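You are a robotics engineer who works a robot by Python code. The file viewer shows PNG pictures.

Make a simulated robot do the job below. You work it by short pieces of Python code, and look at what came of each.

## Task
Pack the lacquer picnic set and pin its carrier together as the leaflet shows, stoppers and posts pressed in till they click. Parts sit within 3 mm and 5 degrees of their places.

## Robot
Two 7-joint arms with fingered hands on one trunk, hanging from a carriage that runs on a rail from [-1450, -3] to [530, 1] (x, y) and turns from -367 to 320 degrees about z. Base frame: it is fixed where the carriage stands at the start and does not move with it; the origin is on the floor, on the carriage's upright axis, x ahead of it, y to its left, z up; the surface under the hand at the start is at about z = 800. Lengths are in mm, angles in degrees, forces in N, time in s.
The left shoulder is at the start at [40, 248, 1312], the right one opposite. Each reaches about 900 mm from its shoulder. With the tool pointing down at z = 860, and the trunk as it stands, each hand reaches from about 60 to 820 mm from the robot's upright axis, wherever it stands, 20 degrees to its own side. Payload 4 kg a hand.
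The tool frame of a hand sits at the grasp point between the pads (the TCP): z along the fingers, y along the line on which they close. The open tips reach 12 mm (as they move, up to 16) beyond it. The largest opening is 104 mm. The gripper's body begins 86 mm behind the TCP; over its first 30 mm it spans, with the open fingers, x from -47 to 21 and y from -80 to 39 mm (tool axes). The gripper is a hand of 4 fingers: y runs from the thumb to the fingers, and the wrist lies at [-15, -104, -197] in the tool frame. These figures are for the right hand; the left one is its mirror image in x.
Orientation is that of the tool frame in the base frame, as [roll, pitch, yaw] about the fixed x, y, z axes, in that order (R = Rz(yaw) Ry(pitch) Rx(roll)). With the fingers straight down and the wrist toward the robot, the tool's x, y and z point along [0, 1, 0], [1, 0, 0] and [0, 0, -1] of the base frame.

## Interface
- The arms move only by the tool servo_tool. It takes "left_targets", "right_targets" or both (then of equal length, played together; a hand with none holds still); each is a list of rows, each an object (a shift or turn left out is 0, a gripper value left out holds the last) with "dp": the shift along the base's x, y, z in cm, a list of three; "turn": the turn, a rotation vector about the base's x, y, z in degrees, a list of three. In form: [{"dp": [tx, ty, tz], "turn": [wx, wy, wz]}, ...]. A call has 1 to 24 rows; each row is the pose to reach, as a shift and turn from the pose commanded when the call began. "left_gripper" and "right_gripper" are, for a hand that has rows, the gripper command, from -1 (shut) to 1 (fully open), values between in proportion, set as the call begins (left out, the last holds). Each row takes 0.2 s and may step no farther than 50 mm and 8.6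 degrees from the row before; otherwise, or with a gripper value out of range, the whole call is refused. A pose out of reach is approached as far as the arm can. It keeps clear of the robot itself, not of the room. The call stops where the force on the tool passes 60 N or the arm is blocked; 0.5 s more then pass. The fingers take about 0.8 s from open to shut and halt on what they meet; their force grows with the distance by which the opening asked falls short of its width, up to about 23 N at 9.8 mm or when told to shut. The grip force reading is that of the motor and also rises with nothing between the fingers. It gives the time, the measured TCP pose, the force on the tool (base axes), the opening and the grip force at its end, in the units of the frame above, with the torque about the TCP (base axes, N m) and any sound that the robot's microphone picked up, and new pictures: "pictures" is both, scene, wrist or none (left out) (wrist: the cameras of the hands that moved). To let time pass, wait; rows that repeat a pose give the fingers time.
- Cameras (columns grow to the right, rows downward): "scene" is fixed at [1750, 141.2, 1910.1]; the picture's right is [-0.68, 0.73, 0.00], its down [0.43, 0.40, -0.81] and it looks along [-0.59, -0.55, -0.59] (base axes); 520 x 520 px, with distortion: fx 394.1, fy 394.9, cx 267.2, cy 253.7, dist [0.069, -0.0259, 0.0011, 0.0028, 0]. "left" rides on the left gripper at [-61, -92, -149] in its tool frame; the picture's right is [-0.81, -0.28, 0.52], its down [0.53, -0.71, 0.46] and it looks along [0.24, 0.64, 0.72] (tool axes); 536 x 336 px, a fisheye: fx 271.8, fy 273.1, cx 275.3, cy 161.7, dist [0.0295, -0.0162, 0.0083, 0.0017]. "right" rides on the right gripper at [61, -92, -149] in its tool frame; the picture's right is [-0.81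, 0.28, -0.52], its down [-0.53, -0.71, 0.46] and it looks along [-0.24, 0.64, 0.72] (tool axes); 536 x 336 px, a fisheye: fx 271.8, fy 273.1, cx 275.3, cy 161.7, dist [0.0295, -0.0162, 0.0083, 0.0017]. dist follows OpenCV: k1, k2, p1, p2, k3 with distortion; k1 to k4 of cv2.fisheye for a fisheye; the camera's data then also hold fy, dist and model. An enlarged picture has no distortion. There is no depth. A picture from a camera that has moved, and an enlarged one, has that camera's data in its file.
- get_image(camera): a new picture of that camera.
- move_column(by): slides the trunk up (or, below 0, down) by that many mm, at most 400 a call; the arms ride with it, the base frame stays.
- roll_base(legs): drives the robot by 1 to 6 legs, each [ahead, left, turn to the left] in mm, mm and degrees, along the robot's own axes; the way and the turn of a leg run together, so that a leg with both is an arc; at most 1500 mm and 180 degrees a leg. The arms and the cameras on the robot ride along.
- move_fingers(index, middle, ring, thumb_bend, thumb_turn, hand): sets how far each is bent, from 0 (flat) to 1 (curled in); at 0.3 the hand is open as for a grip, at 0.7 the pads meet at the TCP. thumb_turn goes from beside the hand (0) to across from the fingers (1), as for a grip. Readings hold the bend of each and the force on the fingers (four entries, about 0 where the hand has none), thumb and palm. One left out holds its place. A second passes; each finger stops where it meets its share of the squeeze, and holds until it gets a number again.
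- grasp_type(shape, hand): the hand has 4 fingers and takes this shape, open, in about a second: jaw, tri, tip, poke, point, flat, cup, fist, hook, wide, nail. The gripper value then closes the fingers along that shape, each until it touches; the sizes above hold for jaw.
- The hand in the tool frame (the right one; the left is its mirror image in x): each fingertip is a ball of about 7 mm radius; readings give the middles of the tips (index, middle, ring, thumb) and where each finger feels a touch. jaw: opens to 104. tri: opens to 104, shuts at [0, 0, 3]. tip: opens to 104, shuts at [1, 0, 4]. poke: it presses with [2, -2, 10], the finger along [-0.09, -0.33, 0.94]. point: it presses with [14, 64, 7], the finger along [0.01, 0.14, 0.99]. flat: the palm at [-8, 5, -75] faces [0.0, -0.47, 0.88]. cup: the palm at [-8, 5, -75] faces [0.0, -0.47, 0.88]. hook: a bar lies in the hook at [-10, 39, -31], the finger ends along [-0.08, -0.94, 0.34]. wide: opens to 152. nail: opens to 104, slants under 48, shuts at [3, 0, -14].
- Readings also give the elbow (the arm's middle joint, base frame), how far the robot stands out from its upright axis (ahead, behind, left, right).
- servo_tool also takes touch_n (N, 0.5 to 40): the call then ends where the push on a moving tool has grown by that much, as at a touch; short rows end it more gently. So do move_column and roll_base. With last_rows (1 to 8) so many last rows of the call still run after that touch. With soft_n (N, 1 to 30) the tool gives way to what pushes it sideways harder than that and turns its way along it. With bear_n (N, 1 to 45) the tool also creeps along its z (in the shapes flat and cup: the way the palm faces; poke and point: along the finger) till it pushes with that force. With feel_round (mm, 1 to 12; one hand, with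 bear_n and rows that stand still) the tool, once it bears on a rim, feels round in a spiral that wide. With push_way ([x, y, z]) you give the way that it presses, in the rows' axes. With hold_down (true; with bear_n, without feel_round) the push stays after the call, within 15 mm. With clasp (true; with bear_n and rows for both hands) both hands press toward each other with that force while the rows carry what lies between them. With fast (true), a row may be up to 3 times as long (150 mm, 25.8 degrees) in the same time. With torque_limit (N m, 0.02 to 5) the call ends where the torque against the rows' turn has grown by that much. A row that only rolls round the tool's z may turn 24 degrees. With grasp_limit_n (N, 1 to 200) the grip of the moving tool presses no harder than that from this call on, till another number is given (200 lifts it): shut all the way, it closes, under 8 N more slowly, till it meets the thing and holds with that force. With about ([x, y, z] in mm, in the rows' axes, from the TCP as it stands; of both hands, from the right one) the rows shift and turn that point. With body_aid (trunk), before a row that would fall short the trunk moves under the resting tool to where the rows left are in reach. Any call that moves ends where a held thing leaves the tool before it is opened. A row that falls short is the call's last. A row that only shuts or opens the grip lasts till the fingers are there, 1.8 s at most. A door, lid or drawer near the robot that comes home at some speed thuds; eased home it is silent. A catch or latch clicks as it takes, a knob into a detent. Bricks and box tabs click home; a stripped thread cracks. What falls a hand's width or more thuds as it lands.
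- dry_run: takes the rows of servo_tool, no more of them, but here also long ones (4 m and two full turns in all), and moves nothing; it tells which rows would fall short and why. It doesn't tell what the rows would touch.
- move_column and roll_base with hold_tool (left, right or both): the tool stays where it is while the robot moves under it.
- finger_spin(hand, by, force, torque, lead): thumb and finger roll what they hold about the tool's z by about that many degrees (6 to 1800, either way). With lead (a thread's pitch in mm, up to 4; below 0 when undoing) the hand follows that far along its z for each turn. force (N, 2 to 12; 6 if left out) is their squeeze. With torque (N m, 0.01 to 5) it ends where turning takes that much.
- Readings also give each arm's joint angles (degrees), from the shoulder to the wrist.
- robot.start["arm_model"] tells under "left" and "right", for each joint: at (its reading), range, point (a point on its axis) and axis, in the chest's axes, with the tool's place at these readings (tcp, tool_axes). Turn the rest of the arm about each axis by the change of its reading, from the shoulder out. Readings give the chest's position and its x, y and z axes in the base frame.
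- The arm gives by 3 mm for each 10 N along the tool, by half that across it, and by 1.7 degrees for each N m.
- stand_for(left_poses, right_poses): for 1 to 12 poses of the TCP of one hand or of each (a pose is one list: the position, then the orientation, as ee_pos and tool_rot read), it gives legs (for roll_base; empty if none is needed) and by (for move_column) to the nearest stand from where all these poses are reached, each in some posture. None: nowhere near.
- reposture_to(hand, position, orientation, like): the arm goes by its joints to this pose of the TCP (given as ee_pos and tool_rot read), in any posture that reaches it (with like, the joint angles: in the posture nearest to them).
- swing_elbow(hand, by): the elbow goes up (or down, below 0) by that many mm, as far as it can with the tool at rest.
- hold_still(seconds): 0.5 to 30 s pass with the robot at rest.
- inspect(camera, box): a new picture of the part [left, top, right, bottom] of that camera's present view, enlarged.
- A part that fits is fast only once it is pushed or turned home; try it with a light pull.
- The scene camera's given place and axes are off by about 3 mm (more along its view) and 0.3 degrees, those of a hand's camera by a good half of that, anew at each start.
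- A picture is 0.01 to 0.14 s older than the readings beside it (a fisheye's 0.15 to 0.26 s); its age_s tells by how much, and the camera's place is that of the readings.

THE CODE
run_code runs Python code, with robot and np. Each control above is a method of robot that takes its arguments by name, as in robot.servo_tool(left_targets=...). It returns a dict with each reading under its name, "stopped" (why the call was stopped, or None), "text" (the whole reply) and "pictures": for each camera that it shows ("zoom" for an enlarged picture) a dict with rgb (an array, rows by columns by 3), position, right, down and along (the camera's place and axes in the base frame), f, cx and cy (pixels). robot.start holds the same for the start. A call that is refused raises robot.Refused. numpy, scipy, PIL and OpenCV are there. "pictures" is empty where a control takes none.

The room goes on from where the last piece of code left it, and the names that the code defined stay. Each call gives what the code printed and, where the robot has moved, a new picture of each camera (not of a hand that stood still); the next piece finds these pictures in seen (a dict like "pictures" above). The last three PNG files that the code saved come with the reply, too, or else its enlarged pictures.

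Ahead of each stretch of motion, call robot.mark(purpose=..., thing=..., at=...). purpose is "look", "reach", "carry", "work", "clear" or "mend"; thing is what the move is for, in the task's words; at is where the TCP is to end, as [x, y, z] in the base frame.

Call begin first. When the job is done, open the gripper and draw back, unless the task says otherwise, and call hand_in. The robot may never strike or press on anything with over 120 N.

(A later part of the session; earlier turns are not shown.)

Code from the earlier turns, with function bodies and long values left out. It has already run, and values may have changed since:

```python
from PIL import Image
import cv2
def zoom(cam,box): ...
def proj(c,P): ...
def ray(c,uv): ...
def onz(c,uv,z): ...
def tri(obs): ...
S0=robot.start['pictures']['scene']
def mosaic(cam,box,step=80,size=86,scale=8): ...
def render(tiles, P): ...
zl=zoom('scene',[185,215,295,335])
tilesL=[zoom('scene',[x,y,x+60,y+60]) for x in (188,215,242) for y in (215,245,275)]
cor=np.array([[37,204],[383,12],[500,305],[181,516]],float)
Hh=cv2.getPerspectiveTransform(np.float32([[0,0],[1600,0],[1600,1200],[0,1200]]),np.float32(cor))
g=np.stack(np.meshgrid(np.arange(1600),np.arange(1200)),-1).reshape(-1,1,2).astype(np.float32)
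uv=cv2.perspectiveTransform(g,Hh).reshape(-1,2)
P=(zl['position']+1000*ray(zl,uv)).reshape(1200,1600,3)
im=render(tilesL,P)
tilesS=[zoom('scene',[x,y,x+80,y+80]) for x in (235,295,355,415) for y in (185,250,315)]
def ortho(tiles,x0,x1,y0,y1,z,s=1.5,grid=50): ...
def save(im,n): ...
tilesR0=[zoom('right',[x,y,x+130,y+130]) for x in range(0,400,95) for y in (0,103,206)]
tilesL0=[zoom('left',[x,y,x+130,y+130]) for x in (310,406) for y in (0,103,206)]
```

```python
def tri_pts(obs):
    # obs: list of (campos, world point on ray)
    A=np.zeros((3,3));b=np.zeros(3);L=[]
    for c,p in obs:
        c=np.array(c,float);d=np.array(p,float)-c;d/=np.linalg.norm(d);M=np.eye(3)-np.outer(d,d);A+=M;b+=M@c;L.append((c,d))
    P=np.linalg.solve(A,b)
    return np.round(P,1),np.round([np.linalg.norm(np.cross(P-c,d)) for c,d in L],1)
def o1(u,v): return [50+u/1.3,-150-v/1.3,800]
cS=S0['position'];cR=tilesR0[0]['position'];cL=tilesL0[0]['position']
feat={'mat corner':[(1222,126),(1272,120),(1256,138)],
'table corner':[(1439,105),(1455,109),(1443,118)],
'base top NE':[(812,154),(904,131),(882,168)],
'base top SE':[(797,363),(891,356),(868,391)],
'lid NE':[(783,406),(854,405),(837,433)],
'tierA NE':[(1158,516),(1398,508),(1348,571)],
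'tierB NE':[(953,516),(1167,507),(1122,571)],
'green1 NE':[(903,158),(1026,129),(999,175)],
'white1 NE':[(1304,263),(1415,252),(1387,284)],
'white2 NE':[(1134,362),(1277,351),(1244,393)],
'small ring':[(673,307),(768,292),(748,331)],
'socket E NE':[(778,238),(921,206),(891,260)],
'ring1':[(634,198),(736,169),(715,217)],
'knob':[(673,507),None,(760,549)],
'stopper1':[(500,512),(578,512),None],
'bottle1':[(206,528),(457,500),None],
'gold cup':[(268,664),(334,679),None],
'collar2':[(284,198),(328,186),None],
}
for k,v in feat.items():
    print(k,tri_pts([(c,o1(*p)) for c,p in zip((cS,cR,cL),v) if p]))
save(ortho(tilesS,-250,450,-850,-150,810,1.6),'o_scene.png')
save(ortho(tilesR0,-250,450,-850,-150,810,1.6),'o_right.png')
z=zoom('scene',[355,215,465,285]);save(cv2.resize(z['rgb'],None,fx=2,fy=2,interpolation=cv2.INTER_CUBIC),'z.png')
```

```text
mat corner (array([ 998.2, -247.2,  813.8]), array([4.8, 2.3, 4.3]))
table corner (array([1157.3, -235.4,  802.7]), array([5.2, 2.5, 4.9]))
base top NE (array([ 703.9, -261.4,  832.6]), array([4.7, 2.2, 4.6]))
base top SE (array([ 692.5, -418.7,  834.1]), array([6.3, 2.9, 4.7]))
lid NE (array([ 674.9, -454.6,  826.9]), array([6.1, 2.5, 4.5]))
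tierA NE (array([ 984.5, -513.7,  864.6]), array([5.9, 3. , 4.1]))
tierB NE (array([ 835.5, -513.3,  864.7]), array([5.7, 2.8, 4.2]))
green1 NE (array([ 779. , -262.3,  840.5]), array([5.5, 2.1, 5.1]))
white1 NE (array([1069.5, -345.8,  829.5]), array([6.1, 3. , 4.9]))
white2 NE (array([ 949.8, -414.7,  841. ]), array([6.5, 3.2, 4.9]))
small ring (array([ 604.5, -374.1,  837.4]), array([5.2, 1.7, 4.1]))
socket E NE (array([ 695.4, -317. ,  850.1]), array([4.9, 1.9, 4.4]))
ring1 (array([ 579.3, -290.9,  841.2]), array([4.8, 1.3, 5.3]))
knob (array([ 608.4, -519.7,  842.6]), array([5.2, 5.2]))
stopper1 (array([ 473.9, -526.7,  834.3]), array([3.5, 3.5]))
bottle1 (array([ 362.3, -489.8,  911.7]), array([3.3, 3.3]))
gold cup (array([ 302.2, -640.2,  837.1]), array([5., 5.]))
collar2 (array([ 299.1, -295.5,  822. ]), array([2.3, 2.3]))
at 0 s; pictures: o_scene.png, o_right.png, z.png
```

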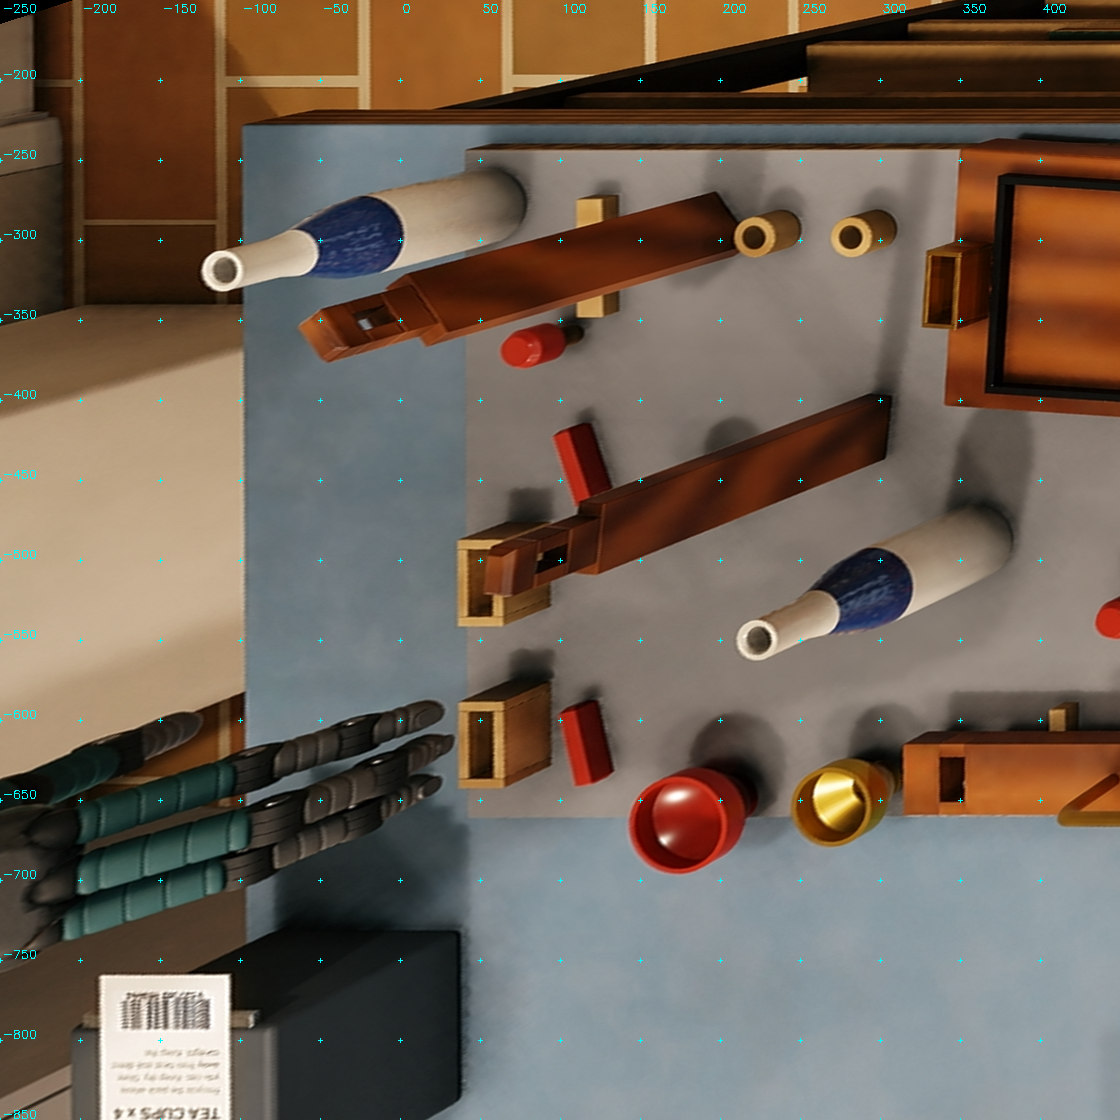

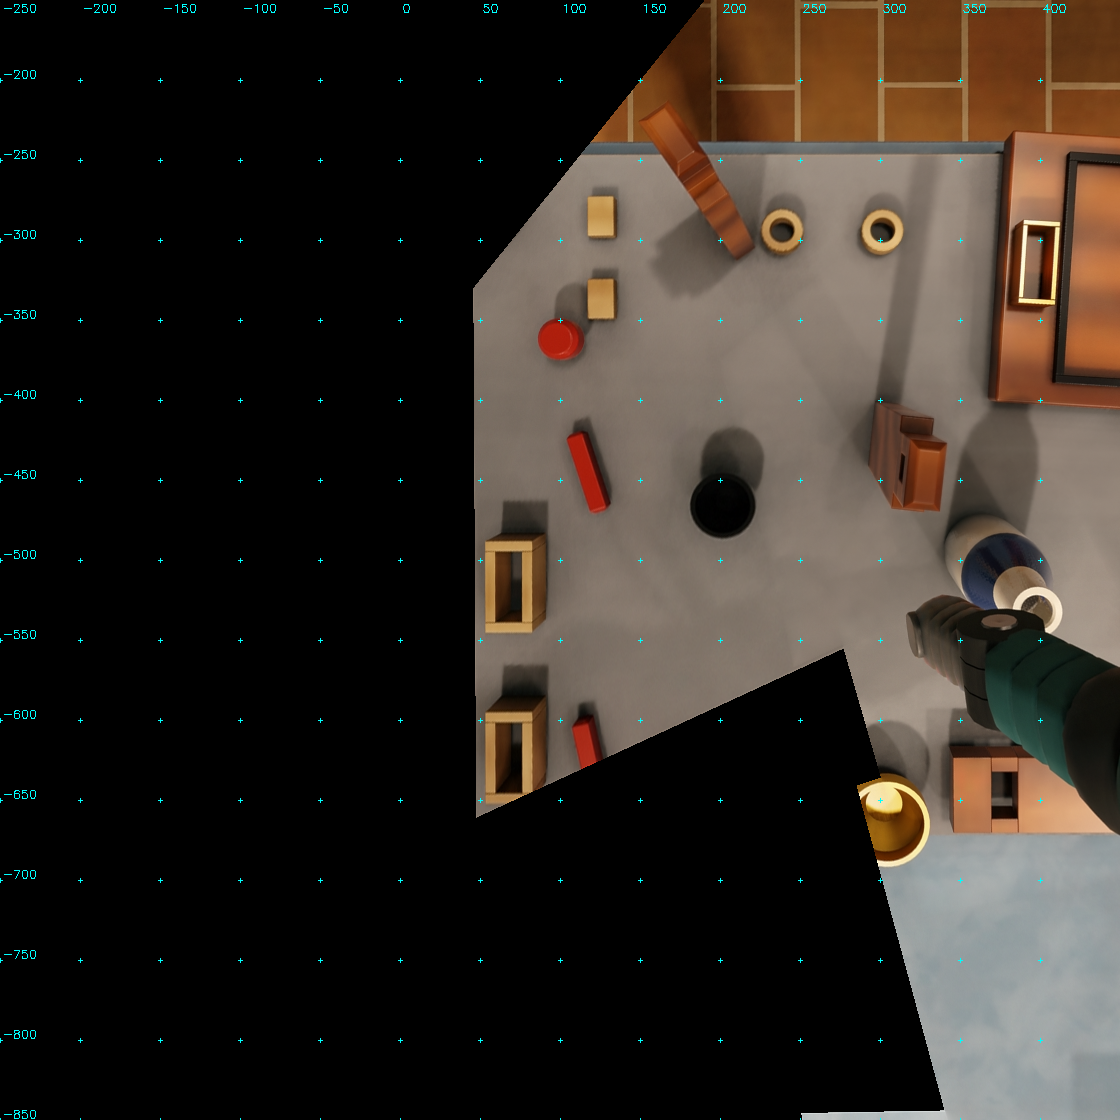

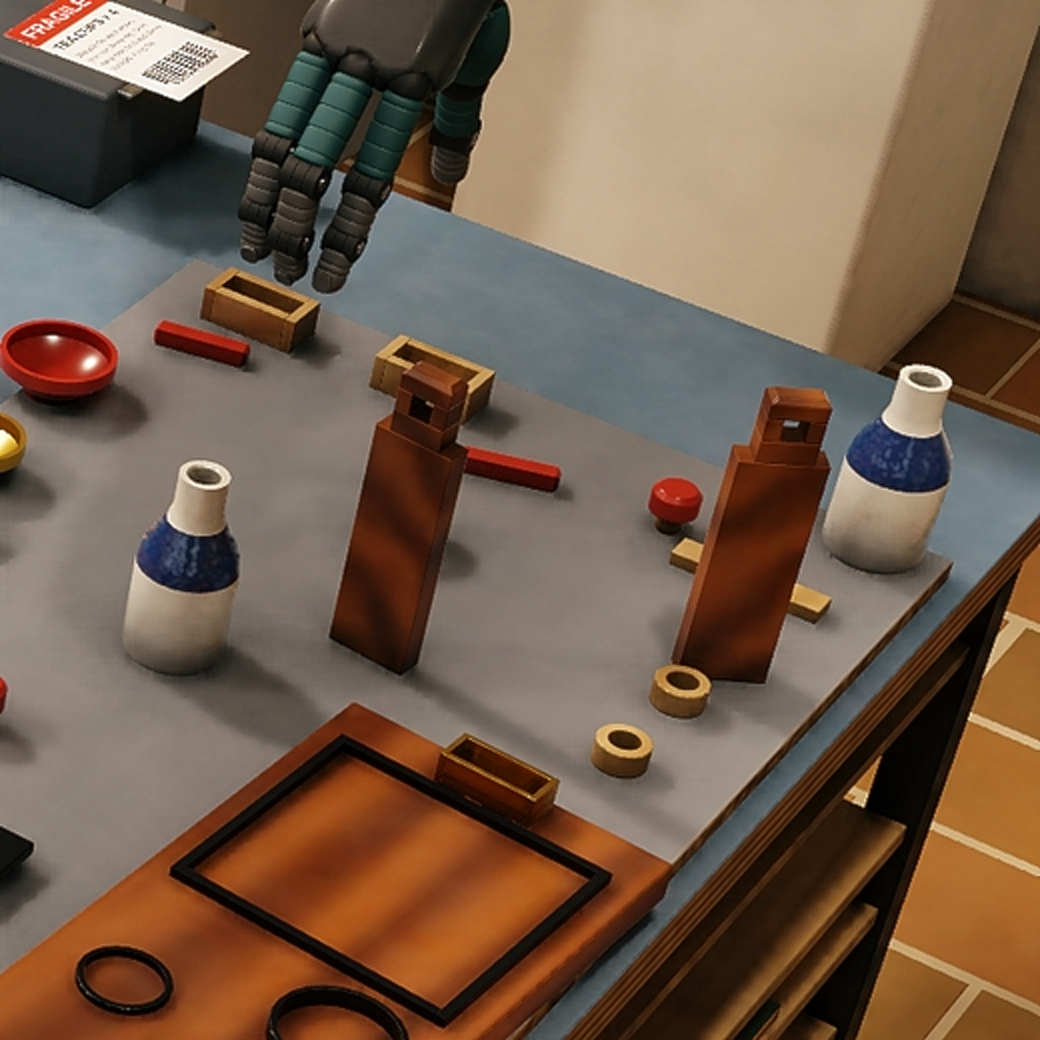

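```python
import time
from scipy.spatial.transform import Rotation as Rot, Slerp
from scipy.optimize import least_squares
AM=robot.start['arm_model']
def rpy2R(r): return Rot.from_euler('xyz',r,degrees=True).as_matrix()
def R2rpy(R): return Rot.from_matrix(R).as_euler('xyz',degrees=True)
def Rdown(yaw): return rpy2R([180,0,yaw])
def fk(h,q,pts=False):
    m=AM[h];R=np.eye(3);t=np.zeros(3);P=[]
    for i in range(7):
        p=np.array(m['point'][i]);a=np.array(m['axis'][i]);a=a/np.linalg.norm(a)
        P.append(R@p+t)
        Ri=Rot.from_rotvec(a*np.radians(q[i]-m['at'][i])).as_matrix()
        t=R@(p-Ri@p)+t;R=R@Ri
    T=R@np.array(m['tcp'])+t;Rt=R@np.array(m['tool_axes']).T
    return (T,Rt,P) if pts else (T,Rt)
def ik(h,pos,R,chest,head,q0,w=0.02):
    Rc=Rot.from_euler('z',head,degrees=True).as_matrix()
    p=Rc.T@(np.array(pos)-chest);Rr=Rc.T@R
    rg=np.array(AM[h]['range']);q0=np.clip(np.array(q0,float),rg[:,0]+1,rg[:,1]-1)
    def f(q):
        T,Rt=fk(h,q)
        return np.r_[T-p,Rot.from_matrix(Rt@Rr.T).as_rotvec()*300,w*(q-q0)]
    s=least_squares(f,q0,bounds=(rg[:,0],rg[:,1]))
    return s.x,np.linalg.norm(s.fun[:6])
chest=np.array([530,0,1312.])
qL=robot.start['left_joint angles'];qR=robot.start['right_joint angles']
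for n,p in dict(tierA=(920,-578,850),tierB=(770,-578,850),w1=(1040,-375,820),b2=(1040,-473,820),place=(463,-327,870),lid=(610,-520,835),g1=(750,-322,830)).items():
    for yaw in (0,-90,90):
        q,e=ik('left',p,Rdown(yaw),chest,-90,[30,30,-30,90,0,-40,0])
        print('L',n,yaw,np.round(q),round(e,1),np.round(fk('left',q,True)[2][3]))
for n,p in dict(b1=(362,-490,900),b2=(57,-277,900),ring2=(647,-296,920),cup=(205,-645,830),pin2=(120,-612,815),sockE=(685,-343,960),beam=(510,-630,850)).items():
    for yaw in (0,90,-90):
        q,e=ik('right',p,Rdown(yaw),chest,-90,[30,30,-30,90,0,-40,0])
        print('R',n,yaw,np.round(q),round(e,1),np.round(fk('right',q,True)[2][3]))
print(robot.stand_for(left_poses=[[920,-578,850,180,0,0],[1040,-473,820,180,0,0],[463,-327,870,180,0,-4],[750,-322,830,180,0,-90]],right_poses=[[57,-277,900,180,0,0],[120,-612,815,180,0,0],[647,-296,920,180,0,0]])['text'])
```

```text
L tierA 0 [ 12.  37. -13.  87.  32. -55.  10.] 0.0 [ 122.  438. -252.]
L tierA -90 [  44.   25.   -6.   37.   58.  -94. -108.] 0.0 [ 266.  384. -192.]
L tierA 90 [ 26.   8.  -5.  71. -28. -96.  88.] 0.0 [ 210.  292. -274.]
L tierB 0 [ 13.  22. -20.  94.  12. -64.  22.] 0.0 [ 138.  362. -289.]
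L tierB -90 [ 35.  20. -17.  58.  63. -88. -88.] 0.0 [ 241.  350. -235.]
L tierB 90 [  29.   -4.  -14.   67.  -33. -103.   98.] 0.0 [ 221.  221. -270.]
L w1 0 [  9.  91. -61. 104.   3. -13.  88.] 0.1 [ 58. 573. -18.]
L w1 -90 [   1.   42.   12.   71.   75.  -98. -111.] 0.0 [  74.  470. -237.]
L w1 90 [ -5.   0.  24. 105. -31. -84.  65.] 0.0 [  39.  262. -326.]
L b2 0 [-11.  43.   7.  90.  48. -47.  -7.] 0.0 [  25.  474. -234.]
L b2 -90 [  28.   37.    1.   44.   65.  -98. -117.] 0.0 [ 189.  446. -212.]
L b2 90 [  9.  11.  13.  86. -27. -88.  75.] 0.0 [ 117.  318. -309.]
L place 0 [-10.  -2. -53. 112. -37. -83.  47.] 0.0 [   5.  214. -322.]
L place -90 [ 22.  21. -59. 109.  47. -68. -29.] 0.0 [ 169.  343. -284.]
L place 90 [  -6.  -23.  -44.   88.  -52. -115.  120.] 44.6 [  33.  102. -291.]
L lid 0 [  8.   7. -30.  97.  -9. -69.  33.] 0.0 [ 112.  271. -317.]
L lid -90 [ 28.  16. -32.  76.  61. -77. -68.] 0.0 [ 210.  322. -268.]
L lid 90 [  25.  -17.  -23.   63.  -38. -109.  111.] 0.0 [ 195.  143. -267.]
L g1 0 [-35.  21. -11. 131.  -5. -58.  26.] 0.0 [-112.  360. -266.]
L g1 -90 [ -6.  55. -26. 114.  78. -61. -67.] 0.0 [  46.  505. -200.]
L g1 90 [ -20.  -10.  -16.  116.  -52. -103.   92.] 0.0 [ -38.  184. -310.]
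R b1 0 [  3.  19. -22. 116.   2. -78.  28.] 0.0 [  85. -341. -309.]
R b1 90 [ 23.  30. -27.  92.  70. -84. -64.] 0.0 [ 179. -401. -253.]
R b1 -90 [  15.  -12.  -17.   91.  -47. -115.   92.] 0.0 [ 149. -169. -297.]
R b2 0 [  57.  114. -109.  129.    7.  -17.   76.] 0.0 [ -52. -557.   48.]
R b2 90 [  35.   99.  -77.  104.  136.  -54. -115.] 0.0 [  32. -573.   23.]
R b2 -90 [-15. -16.  30. 132. -36. -88.  49.] 0.0 [ -15. -173. -312.]
R ring2 0 [ -7.  -8. -61. 112. -41. -92.  49.] 0.0 [  13. -177. -317.]
R ring2 90 [ 24.  15. -63. 113.  42. -74. -19.] 0.0 [ 184. -304. -287.]
R ring2 -90 [ -12.  -23.  -52.   95.  -56. -115.  121.] 85.3 [  -4.  -99. -286.]
R cup 0 [ 25.  25. -19.  72.  24. -54.  10.] 0.0 [ 190. -376. -259.]
R cup 90 [  60.   15.    3.   10.   40.  -82. -114.] 22.0 [ 326. -332. -132.]
R cup -90 [ 44.   4. -18.  40. -21. -89. 101.] 0.0 [ 287. -263. -212.]
R pin2 0 [ 19.  33. -15.  72.  34. -49.   3.] 0.0 [ 158. -421. -250.]
R pin2 90 [  57.   22.    5.   10.   41.  -84. -121.] 25.9 [ 309. -370. -138.]
R pin2 -90 [ 35.  11. -11.  52. -21. -87.  94.] 0.0 [ 249. -306. -244.]
R sockE 0 [  3. -16. -60. 105. -37. -97.  47.] 0.0 [  70. -132. -303.]
R sockE 90 [ 30.   5. -59. 104.  44. -79. -21.] 0.0 [ 218. -251. -273.]
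R sockE -90 [  -0.  -23.  -52.   90.  -45. -115.  124.] 122.4 [  57.  -99. -289.]
R beam 0 [ 29.  -4. -31.  69.  -9. -64.  34.] 0.0 [ 218. -208. -270.]
R beam 90 [ 53.  -7. -14.  27.  45. -74. -86.] 0.1 [ 313. -199. -171.]
R beam -90 [ 62. -23. -58.  11.  13. -91. 128.] 29.3 [ 302.  -98. -122.]
legs: [[447.8, 1.0, 0.0], [0.0, 0.0, -90.0]]
by: -400.0
at 0 s; pictures: scene
```

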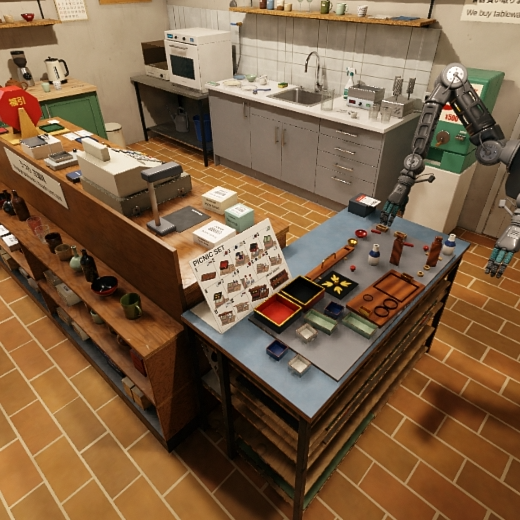

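```python
ST={'r':robot.start}
def upd(r):
    if 'left_ee_pos' in r or 'right_ee_pos' in r:
        ST['r']={**ST['r'],**r}
    return r
def show(r=None,h=None):
    r=r or ST['r']
    print('stopped:',r.get('stopped'),'clock',r.get('clock'))
    for hh in ([h] if h else ['left','right']):
        if hh+'_ee_pos' in r:
            print(hh,'pos',r[hh+'_ee_pos'],'rot',r[hh+'_tool_rot'],'F',r[hh+'_force'],'T',r[hh+'_wrist_torque'],'w',r[hh+'_gripper_width'],'ff',r[hh+'_finger forces'],'q',np.round(r[hh+'_joint angles']).tolist())
    for k in r:
        if 'sound' in k or 'touch' in k or 'felt' in k or 'short' in k: print(k,r[k])
def grab(cam):
    return [zoom(cam,[x,y,x+112,y+112]) for x in (0,85,170,255,340,424) for y in (0,75,150,224)]
robot.mark(purpose='reach',thing='black tier with red inside',at=[920,-578,850])
r=upd(robot.roll_base(legs=[[530,0,0]]))
print(r['text'])
V={}
V['R1']=grab('right')
save(ortho(V['R1'],550,1200,-800,-200,840,1.6),'o.png')
```

```text
clock: 3.4
left_ee_pos: [986.7, -25.6, 1101.9]
left_tool_rot: [-180.0, 0.0, 90.4]
left_force: [0.3, -0.9, 0.3]
left_wrist_torque: [-0.02, -0.01, -0.01]
left_gripper_width: 103.6
left_grip_force: 0.1
left_shape: jaw
left_bend: [0.3, 0.3, 0.3, 0.3, 0.97]
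left_finger forces: [0.0, 0.0, 0.0, 0.1, 0.1, 0.0]
left_fingertips: [[-5.7, 57.8, 2.6], [11.1, 59.0, 4.4], [27.9, 60.7, -1.0], [-0.6, -59.2, 1.8]]
left_joint angles: [30.8, -5.6, -43.1, 116.1, -9.2, -115.1, 38.8]
left_elbow: [748.3, 200.2, 1048.9]
right_ee_pos: [881.7, -437.7, 1065.6]
right_tool_rot: [179.9, 0.0, 90.5]
right_force: [0.7, 0.4, -0.6]
right_wrist_torque: [-0.03, -0.02, 0.0]
right_gripper_width: 103.6
right_grip_force: 0.1
right_shape: jaw
right_bend: [0.3, 0.3, 0.3, 0.3, 0.97]
right_finger forces: [0.0, 0.0, 0.0, 0.1, 0.0, 0.0]
right_fingertips: [[5.9, 58.7, 2.6], [-11.8, 59.2, 4.7], [-27.9, 59.2, -0.1], [-0.6, -59.2, 2.3]]
right_joint angles: [9.6, 137.4, -47.0, 138.7, 28.2, -8.8, 92.3]
right_elbow: [556.6, -483.3, 1537.0]
trunk travel left (down, up): [-434.0, 329.0]
robot x, y, heading: [524.6, 4.0, 0.7]
stands out: [534.0, 94.0, 311.0, 562.0]
chest position: [527.6, 1.8, 1312.3]
chest axes: [[1.0, 0.0084, -0.0002], [-0.0084, 1.0, 0.0], [0.0002, 0.0, 1.0]]
at 3 s; pictures: scene, right, left, o.png
```

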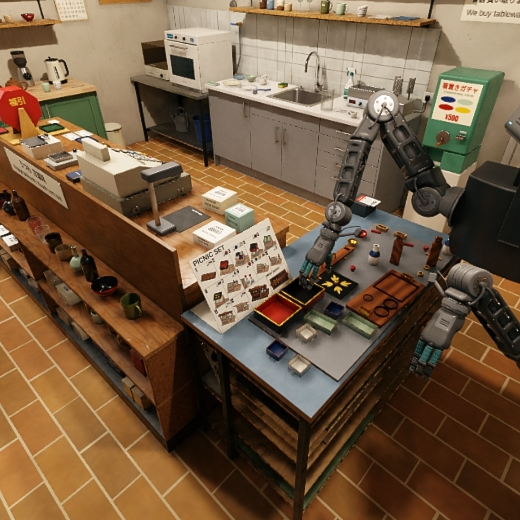

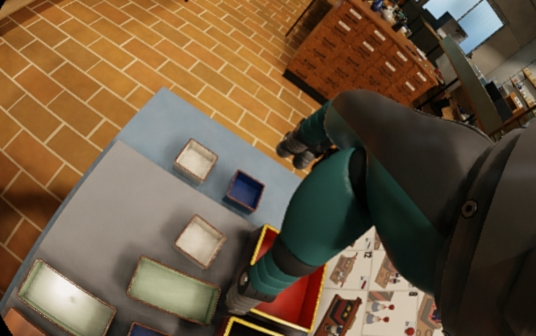

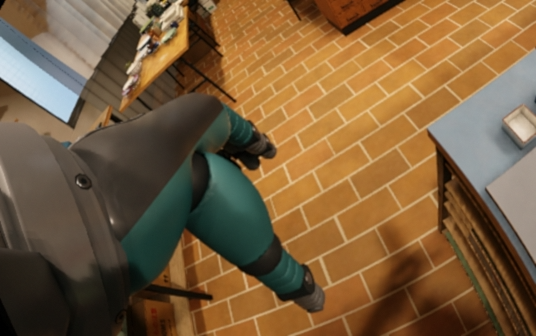

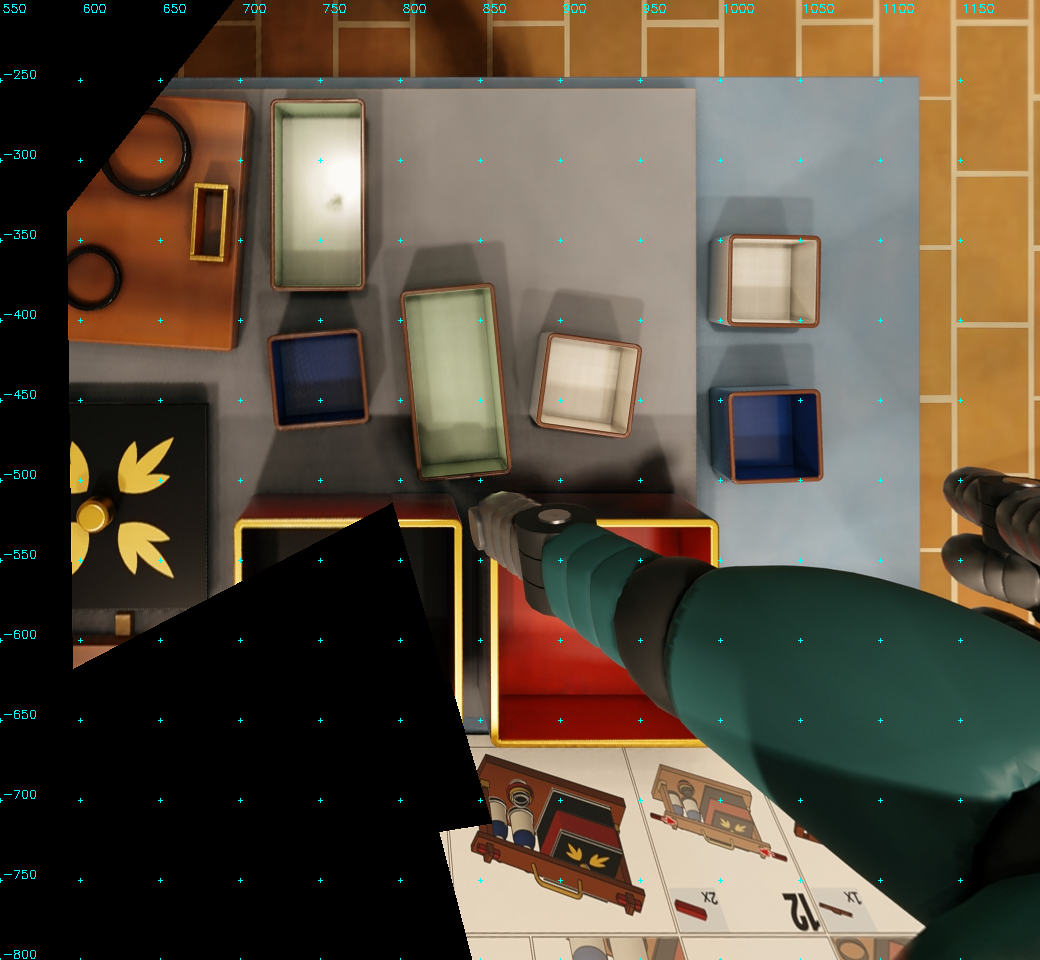

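```python
V['R0']=tilesR0;V['L0']=tilesL0;V['S0']=tilesS
r=upd(robot.roll_base(legs=[[0,0,-90.5]]))
show(r);print(r['robot x, y, heading'],r['chest position'],r['chest axes'],r['stands out'])
V['R2']=grab('right');V['L2']=grab('left')
save(ortho(V['L2'],300,1100,-800,-200,840,1.6),'o.png')
save(ortho(V['R2'],-50,450,-750,-200,820,1.6),'o2.png')
```

```text
stopped: None clock 7.4
left pos [514.3, -458.9, 1100.6] rot [-180.0, -0.1, 2.2] F [0.4, -0.5, 0.1] T [-0.01, -0.04, 0.0] w 103.6 ff [0.1, 0.1, 0.0, 0.0, 0.0, 0.0] q [31.0, -6.0, -43.0, 116.0, -9.0, -115.0, 39.0]
right pos [99.4, -366.2, 1066.3] rot [179.8, 0.0, 2.2] F [-0.4, -0.3, -0.8] T [-0.01, 0.0, -0.01] w 103.6 ff [0.0, 0.0, 0.1, 0.0, 0.0, 0.1] q [10.0, 137.0, -47.0, 139.0, 28.0, -9.0, 92.0]
[526.6, 3.3, -87.9] [527.8, 1.8, 1312.3] [[0.0382, -0.9993, -0.0001], [0.9993, 0.0382, -0.0002], [0.0002, -0.0001, 1.0]] [535.0, 94.0, 311.0, 563.0]
at 7 s; pictures: scene, right, left, o.png, o2.png
```

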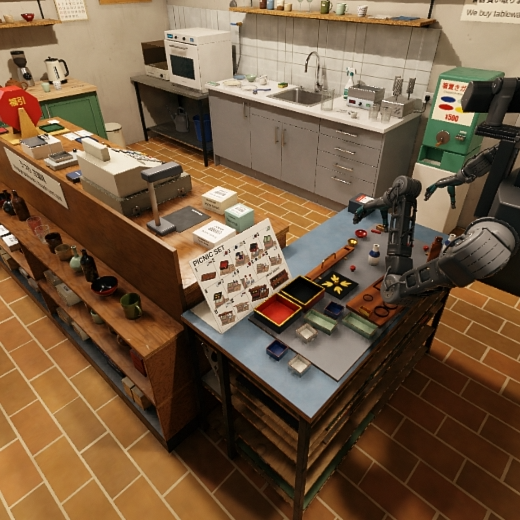

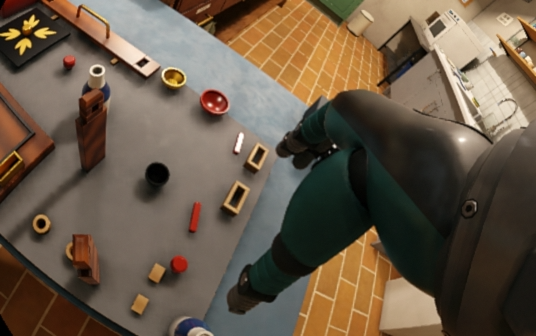

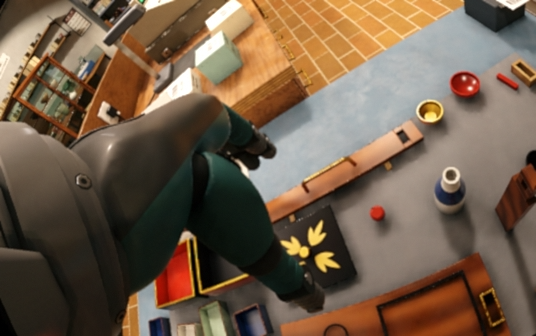

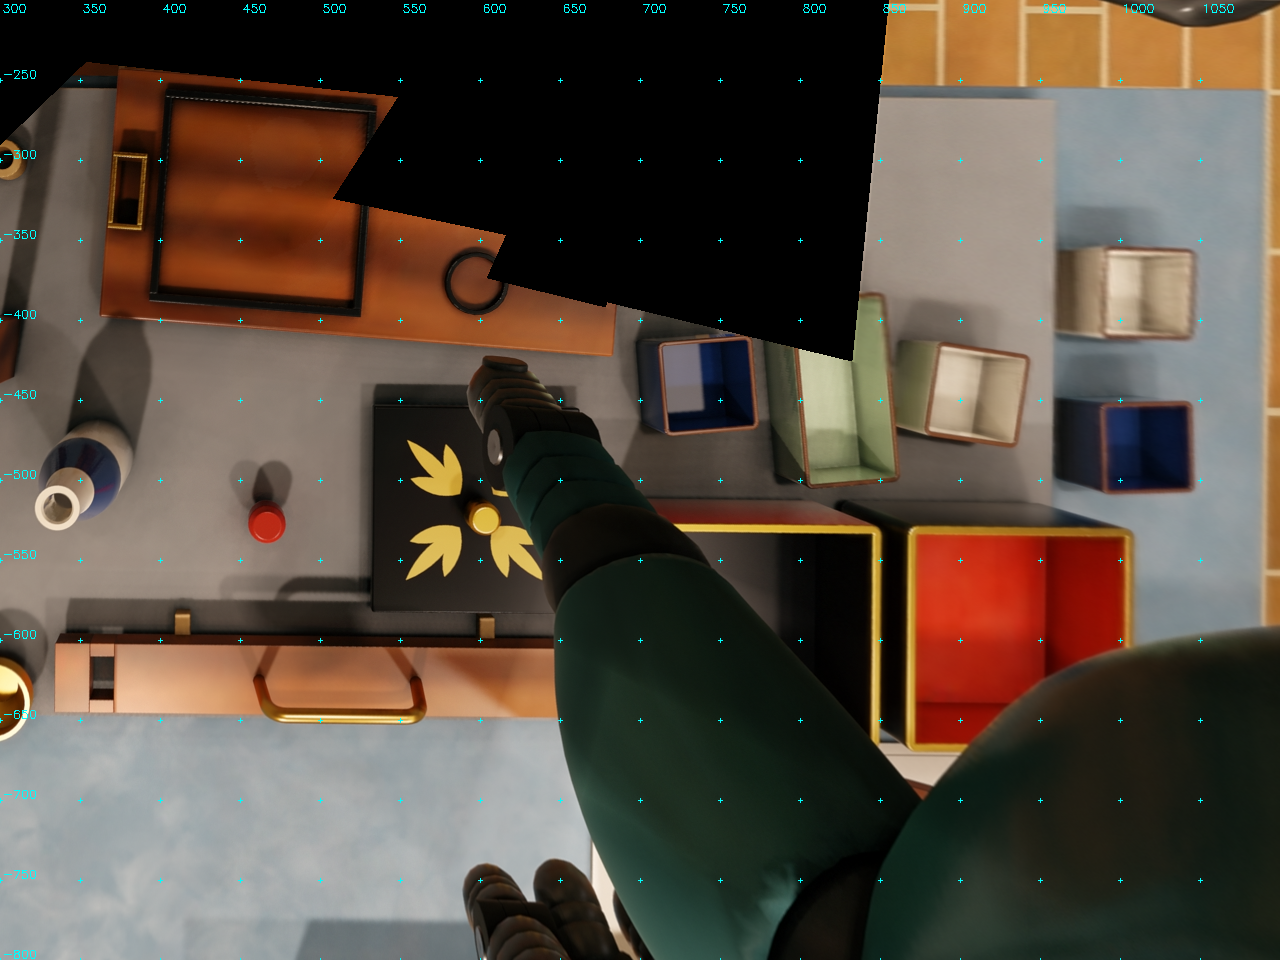

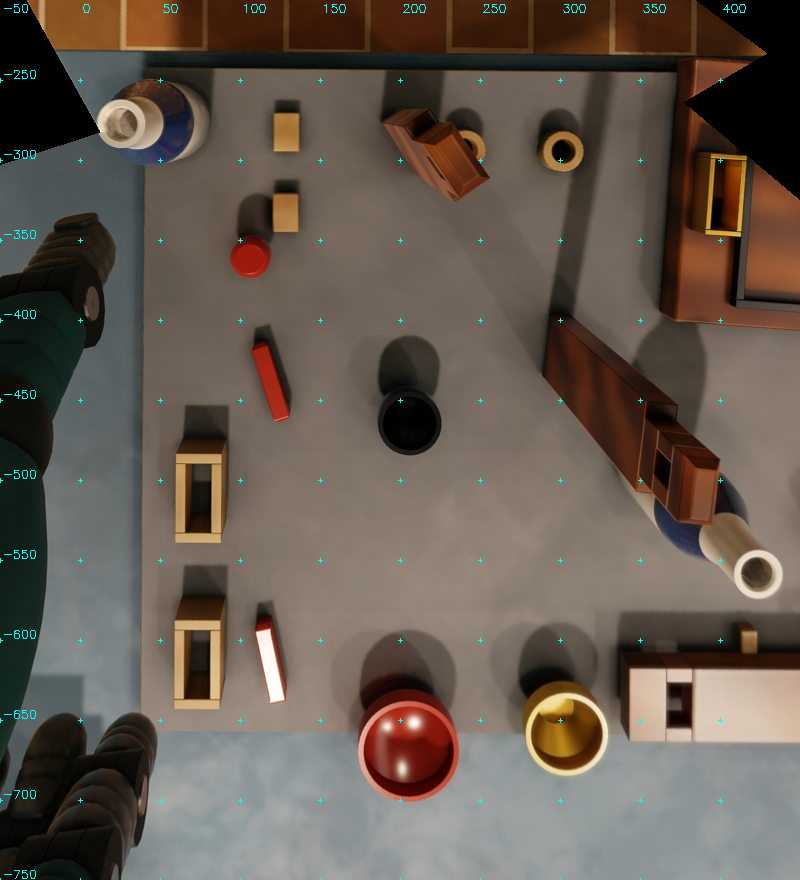

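```python
from scipy.ndimage import map_coordinates, gaussian_filter
from scipy.optimize import minimize
def patch(tiles,cx,cy,z,half,s=4):
    xs=cx+np.arange(-half*s,half*s+1)/s;ys=cy-np.arange(-half*s,half*s+1)/s
    X,Y=np.meshgrid(xs,ys);return render(tiles,np.stack([X,Y,np.full_like(X,z)],-1))
def rect_pts(cx,cy,yaw,w,h,m=4,step=1.5):
    P=[];N=[]
    for (L,off,ax) in ((w,h/2,0),(h,w/2,1)):
        t=np.linspace(-1,1,40)*(L/2-m)
        for sg in (1,-1):
            if ax==0: P.append(np.c_[t,np.full_like(t,sg*off)]);N.append(np.tile([0,sg],(len(t),1)))
            else: P.append(np.c_[np.full_like(t,sg*off),t]);N.append(np.tile([sg,0],(len(t),1)))
    P=np.vstack(P);N=np.vstack(N);a=np.radians(yaw);R=np.array([[np.cos(a),-np.sin(a)],[np.sin(a),np.cos(a)]])
    return P@R.T+[cx,cy],N@R.T
def circ_pts(cx,cy,r):
    a=np.linspace(0,2*np.pi,90,endpoint=False);N=np.c_[np.cos(a),np.sin(a)]
    return N*r+[cx,cy],N
def corners(cx,cy,yaw,w,h):
    a=np.radians(yaw);R=np.array([[np.cos(a),-np.sin(a)],[np.sin(a),np.cos(a)]])
    return np.array([[1,1],[-1,1],[-1,-1],[1,-1]])*[w/2,h/2]@R.T+[cx,cy]
class Fit:
    def __init__(s,tiles,cx,cy,z,half,sc=4,sig=0.4):
        s.im=patch(tiles,cx,cy,z,half,sc);s.c=(cx,cy);s.half=half;s.sc=sc;s.z=z
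        f=np.sqrt(s.im.astype(float)+4)
        s.gx=np.stack([gaussian_filter(f[...,k],sig*sc,order=(0,1)) for k in range(3)])
        s.gy=-np.stack([gaussian_filter(f[...,k],sig*sc,order=(1,0)) for k in range(3)])
    def uv(s,P): return np.c_[(P[:,0]-s.c[0]+s.half)*s.sc,(s.c[1]-P[:,1]+s.half)*s.sc]
    def score(s,P,N):
        uv=s.uv(P);co=[uv[:,1],uv[:,0]]
        g=sum((map_coordinates(s.gx[k],co,order=1)*N[:,0]+map_coordinates(s.gy[k],co,order=1)*N[:,1])**2 for k in range(3))
        return np.mean(g**0.25)
    def run(s,fn,p0,steps,rng=5):
        def sc(p): return sum(s.score(*o) for o in fn(p))
        p0=np.array(p0,float);best=[]
        for dx in np.arange(-rng,rng+.1,0.75):
            for dy in np.arange(-rng,rng+.1,0.75):
                p=p0.copy();p[0]+=dx;p[1]+=dy;best.append((sc(p),p))
        best.sort(key=lambda a:-a[0]);res=[]
        for _,p in best[:3]:
            sim=np.vstack([p,p+np.diag(steps)])
            o=minimize(lambda p:-sc(p),p,method='Nelder-Mead',options=dict(initial_simplex=sim,xatol=0.02,fatol=1e-4));res.append(o)
        o=min(res,key=lambda o:o.fun);s.p=o.x;s.fn=fn;s.val=-o.fun;return o.x
    def pic(s,label=''):
        im=s.im.copy()
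        for P,N in s.fn(s.p):
            for u,v in s.uv(P)[::3]: cv2.circle(im,(int(round(u)),int(round(v))),1,(0,255,255),-1)
        cv2.putText(im,label,(3,14),0,0.5,(255,0,255),1);return im
def fit_rect(tiles,p0,z,t=None,rng=5,sc=4):
    F=Fit(tiles,p0[0],p0[1],z,int(max(p0[3:5])/2*1.15+12),sc)
    fn=lambda p:[rect_pts(*p)]+([rect_pts(p[0],p[1],p[2],p[3]-2*t,p[4]-2*t)] if t else [])
    F.run(fn,p0,[.6,.6,1,1,1],rng);return F
def fit_circ(tiles,p0,z,t=None,rng=5,sc=4):
    F=Fit(tiles,p0[0],p0[1],z,int(p0[2]+10),sc)
    fn=lambda p:[circ_pts(*p)]+([circ_pts(p[0],p[1],p[2]-t)] if t else [])
    F.run(fn,p0,[.6,.6,.5],rng);return F
def sheet(ims,n=5,size=260):
    ims=[cv2.resize(i,(size,size),interpolation=cv2.INTER_AREA) for i in ims]
    while len(ims)%n: ims.append(np.zeros_like(ims[0]))
    return np.vstack([np.hstack(ims[i:i+n]) for i in range(0,len(ims),n)])
OBJ={'w1':([1040,-375,0,58,58],829,2.2,['S0','R0','L0','R1','L2']),
'b2':([1041,-474,1,58,58],829,2.2,['S0','R0','L0','R1','L2']),
'w2':([918,-440,-8,58,58],840,2.2,['S0','R0','L0','R1','L2']),
'b1':([749,-436,5,58,58],840,2.2,['S0','R0','L0','R1','L2']),
'g1':([749,-321,0,58,118],840,2.2,['S0','R0','L0','R1']),
'g2':([835,-438,5.5,58,118],840,2.2,['S0','R0','L0','R1']),
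'tA':([918,-580,0,132,132],864,4,['S0','L0','R1','L2']),
'tB':([768,-580,0,132,132],864,4,['S0','L0','L2']),
'sockW':([386,-321,-3.5,22,46],850,3,['S0','R0','L0','L2','R2']),
'sockE':([684,-340,-3.5,22,46],850,3,['S0','R0','L0','R1']),
'frame':([464,-327,-3.5,136,136],836,5,['S0','R0','L0','L2']),
}
t0=time.time();FT={};ims=[]
for k,(p0,z,t,vs) in OBJ.items():
    for v in vs:
        F=fit_rect(V[v],p0,z,t,rng=9 if v=='S0' else 6);FT[k,v]=F;ims.append(F.pic(k+' '+v))
        print(k,v,np.round(F.p,1),round(F.val,2))
print(time.time()-t0)
save(sheet(ims,8,200),'sheet.png')
```

```text
w1 S0 [ 1.0389e+03 -3.6810e+02 -8.0000e-01  5.8500e+01  5.8100e+01] 2.08
w1 R0 [1046.7 -375.3   -1.2   59.3   59.2] 1.86
w1 L0 [1039.  -379.6   -1.2   58.7   58.5] 1.79
w1 R1 [1040.7 -375.2   -1.1   58.9   58.7] 2.08
w1 L2 [1034.9 -382.3   -2.1   59.1   56.4] 1.2
b2 S0 [1042.5 -467.7    2.5   58.3   58.1] 2.3
b2 R0 [1046.  -475.9    2.8   59.3   58.4] 1.53
b2 L0 [1037.8 -479.5    2.    58.3   57.7] 1.4
b2 R1 [1041.9 -475.6    2.6   59.    58.7] 2.03
b2 L2 [1033.3 -481.     1.2   55.4   60.9] 1.31
w2 S0 [ 918.9 -433.5   -8.2   58.1   58.3] 2.09
w2 R0 [ 924.  -441.    -8.1   58.    59.5] 1.81
w2 L0 [ 917.8 -445.1   -8.    59.    58.7] 1.67
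w2 R1 [ 917.9 -440.8   -7.8   58.1   58.3] 2.12
w2 L2 [ 910.5 -446.5   -8.7   58.6   58.7] 1.7
b1 S0 [ 750.9 -430.2    5.6   58.3   58.1] 2.05
b1 R0 [ 753.9 -437.6    5.3   59.3   58.6] 1.64
b1 L0 [ 748.7 -441.7    5.9   58.3   58.5] 1.74
b1 R1 [ 748.3 -436.9    5.    58.9   58.5] 1.94
b1 L2 [ 742.5 -440.9    4.7   57.7   58.1] 2.04
g1 S0 [ 750.5 -315.6   -0.    58.4  118.2] 2.01
g1 R0 [ 7.537e+02 -3.207e+02 -3.000e-01  5.920e+01  1.189e+02] 1.44
g1 L0 [ 7.489e+02 -3.262e+02  3.000e-01  5.840e+01  1.190e+02] 1.39
g1 R1 [ 7.483e+02 -3.219e+02  2.000e-01  5.800e+01  1.196e+02] 2.27
g2 S0 [ 836.4 -431.5    5.5   58.3  118.6] 1.9
g2 R0 [ 840.6 -437.9    5.5   59.5  118. ] 1.51
g2 L0 [ 834.9 -443.4    5.4   58.5  119.9] 1.32
g2 R1 [ 834.6 -438.8    5.5   58.2  119.1] 1.86
tA S0 [ 9.213e+02 -5.726e+02  3.000e-01  1.321e+02  1.312e+02] 2.71
tA L0 [ 9.161e+02 -5.849e+02  4.000e-01  1.323e+02  1.325e+02] 1.6
tA R1 [ 9.185e+02 -5.817e+02  2.000e-01  1.328e+02  1.327e+02] 1.91
tA L2 [ 9.130e+02 -5.862e+02 -5.000e-01  1.319e+02  1.313e+02] 0.95
tB S0 [ 7.726e+02 -5.728e+02  3.000e-01  1.317e+02  1.310e+02] 2.62
tB L0 [ 7.673e+02 -5.851e+02  5.000e-01  1.310e+02  1.322e+02] 2.01
tB L2 [ 7.642e+02 -5.842e+02 -7.000e-01  1.327e+02  1.306e+02] 1.19
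sockW S0 [ 389.6 -313.9   -3.7   20.7   46.5] 2.16
sockW R0 [ 385.4 -320.3   -3.5   21.2   47.1] 3.13
sockW L0 [ 384.8 -324.    -3.3   20.8   46.7] 2.61
sockW L2 [ 381.1 -320.2   -4.4   20.8   46.7] 2.52
sockW R2 [ 384.8 -317.8   -4.1   21.    47.1] 2.85
sockE S0 [ 686.8 -333.4   -3.6   20.8   46.6] 1.9
sockE R0 [ 686.5 -339.7   -3.3   21.1   47.2] 1.93
sockE L0 [ 683.1 -343.9   -3.5   20.8   46.7] 2.45
sockE R1 [ 683.1 -339.7   -3.6   20.9   46.9] 2.7
frame S0 [ 468.6 -319.9   -3.6  133.5  135.1] 1.74
frame R0 [ 466.6 -324.6   -3.6  136.   135.3] 1.83
frame L0 [ 469.  -330.9   -3.8  135.   136.1] 1.82
frame L2 [ 464.5 -325.4   -4.5  134.   135.1] 1.47
78.95128774642944
at 7 s; pictures: sheet.png
```

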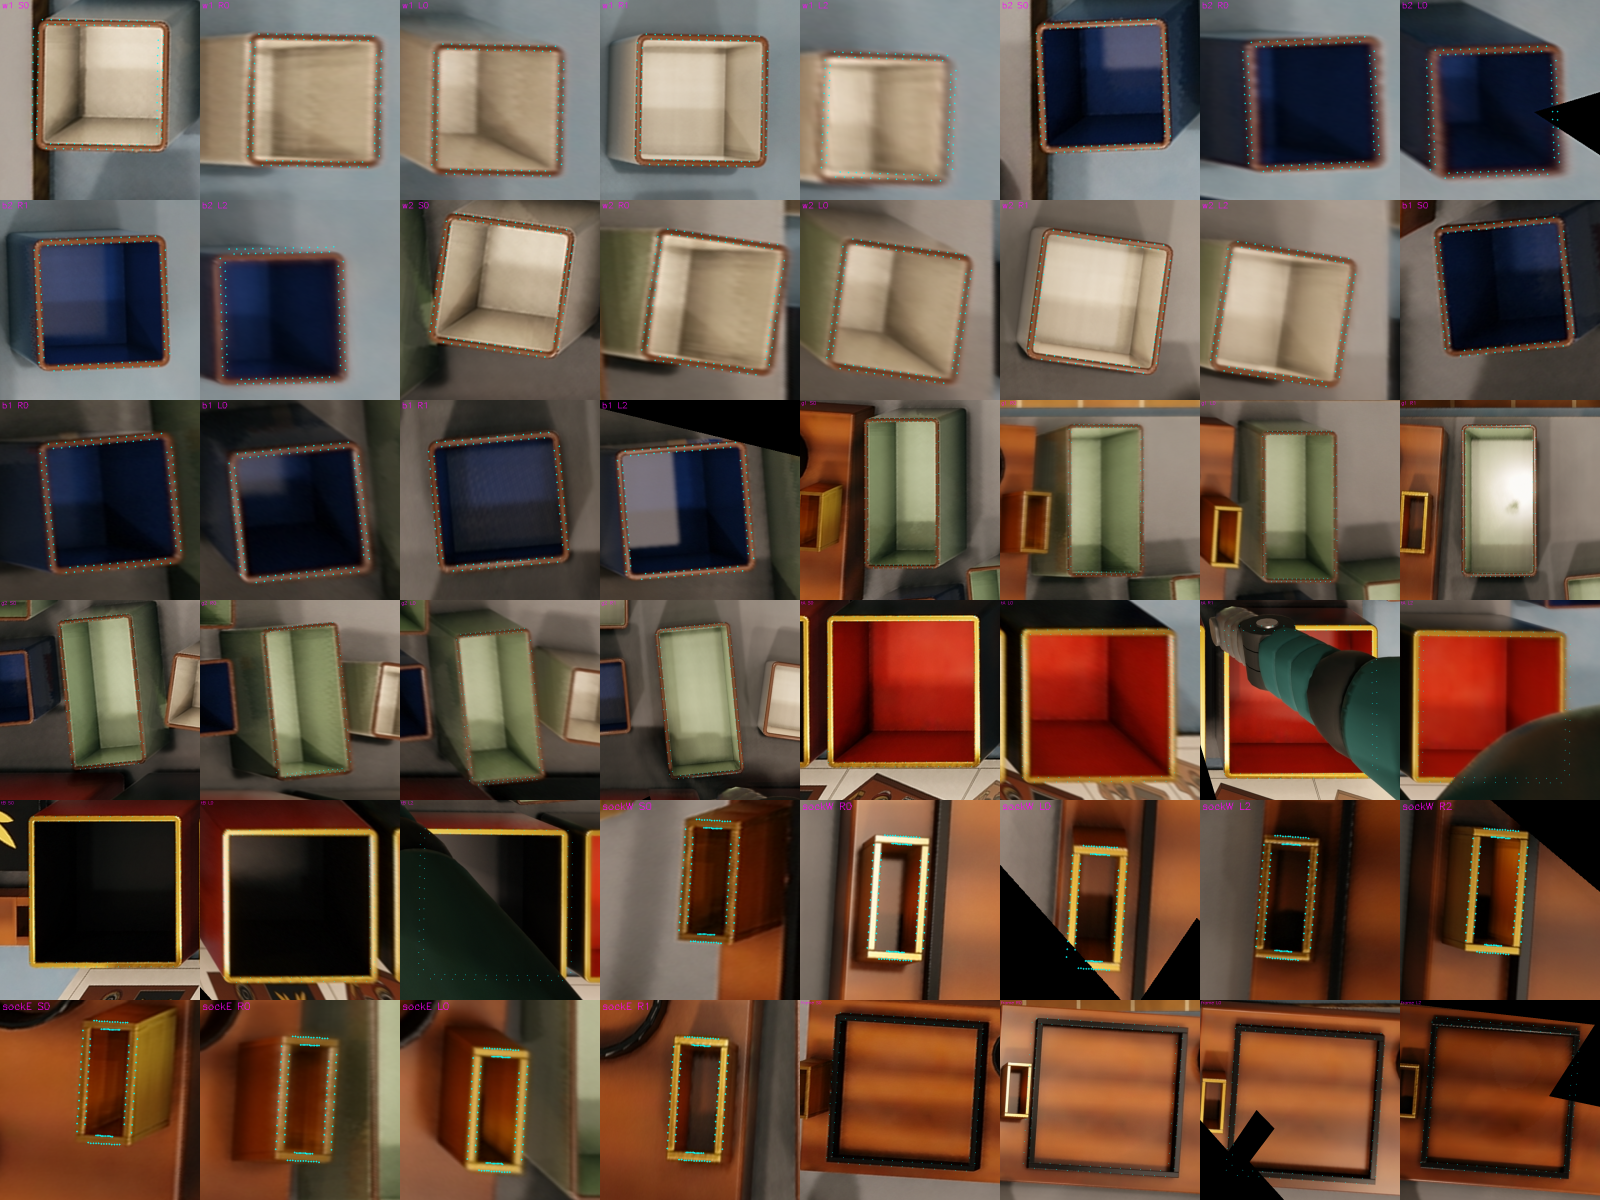

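```python
np.set_printoptions(suppress=True,linewidth=200)
CIR={'col1':([240,-295,12],822,5,['S0','R0']),'col2':([299,-295,12],822,5,['S0','R0','R2']),
'bot1':([360,-490,11],912,3.5,['S0','R0','L2','R2']),'bot2':([55,-275,11],912,3.5,['S0','R2']),
'gold':([300,-640,24],837,2.5,['S0','L2','R2']),'red':([205,-648,29],839,2.5,['S0','L2','R2']),
'ringS':([603,-374,20],837,3,['S0','R0','L0']),
'knob':([606,-520,9],845,None,['S0','L0','L2']),
}
ims=[]
for k,(p0,z,t,vs) in CIR.items():
    for v in vs:
        F=fit_circ(V[v],p0,z,t,rng=9 if v=='S0' else 6);FT[k,v]=F;ims.append(F.pic(k+' '+v))
        print(k,v,np.round(F.p,1),round(F.val,2))
save(sheet(ims,8,160),'sheet.png')
```

```text
col1 S0 [ 237.7 -293.3   12.3] 2.35
col1 R0 [ 239.1 -296.2   12.4] 2.2
col2 S0 [ 297.6 -293.2   12.2] 2.23
col2 R0 [ 300.1 -296.2   12.5] 2.4
col2 R2 [ 301.2 -294.2   12.4] 2.62
bot1 S0 [ 364.5 -485.9   11.5] 1.97
bot1 R0 [ 363.  -494.3   11.7] 1.8
bot1 L2 [ 355.3 -491.5   11.5] 2.21
bot1 R2 [ 361.3 -491.9   11.7] 2.19
bot2 S0 [  61.1 -276.5   11.7] 2.17
bot2 R2 [  55.7 -275.8   11.5] 2.01
gold S0 [ 305.6 -634.6   23.8] 1.78
gold L2 [ 293.  -640.9   24.1] 2.13
gold R2 [ 297.6 -641.8   24.3] 2.03
red S0 [ 215.  -644.2   29.2] 1.73
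red L2 [ 200.2 -649.5   29.3] 1.81
red R2 [ 202.7 -650.    29.5] 2.17
ringS S0 [ 606.9 -368.3   19.7] 2.14
ringS R0 [ 607.6 -374.9   19.9] 1.96
ringS L0 [ 604.6 -379.5   19.8] 1.92
knob S0 [ 615.3 -511.7    9.4] 0.99
knob L0 [ 607.8 -524.     8. ] 1.04
knob L2 [ 601.3 -523.1    8.2] 1.31
at 7 s; pictures: sheet.png
```

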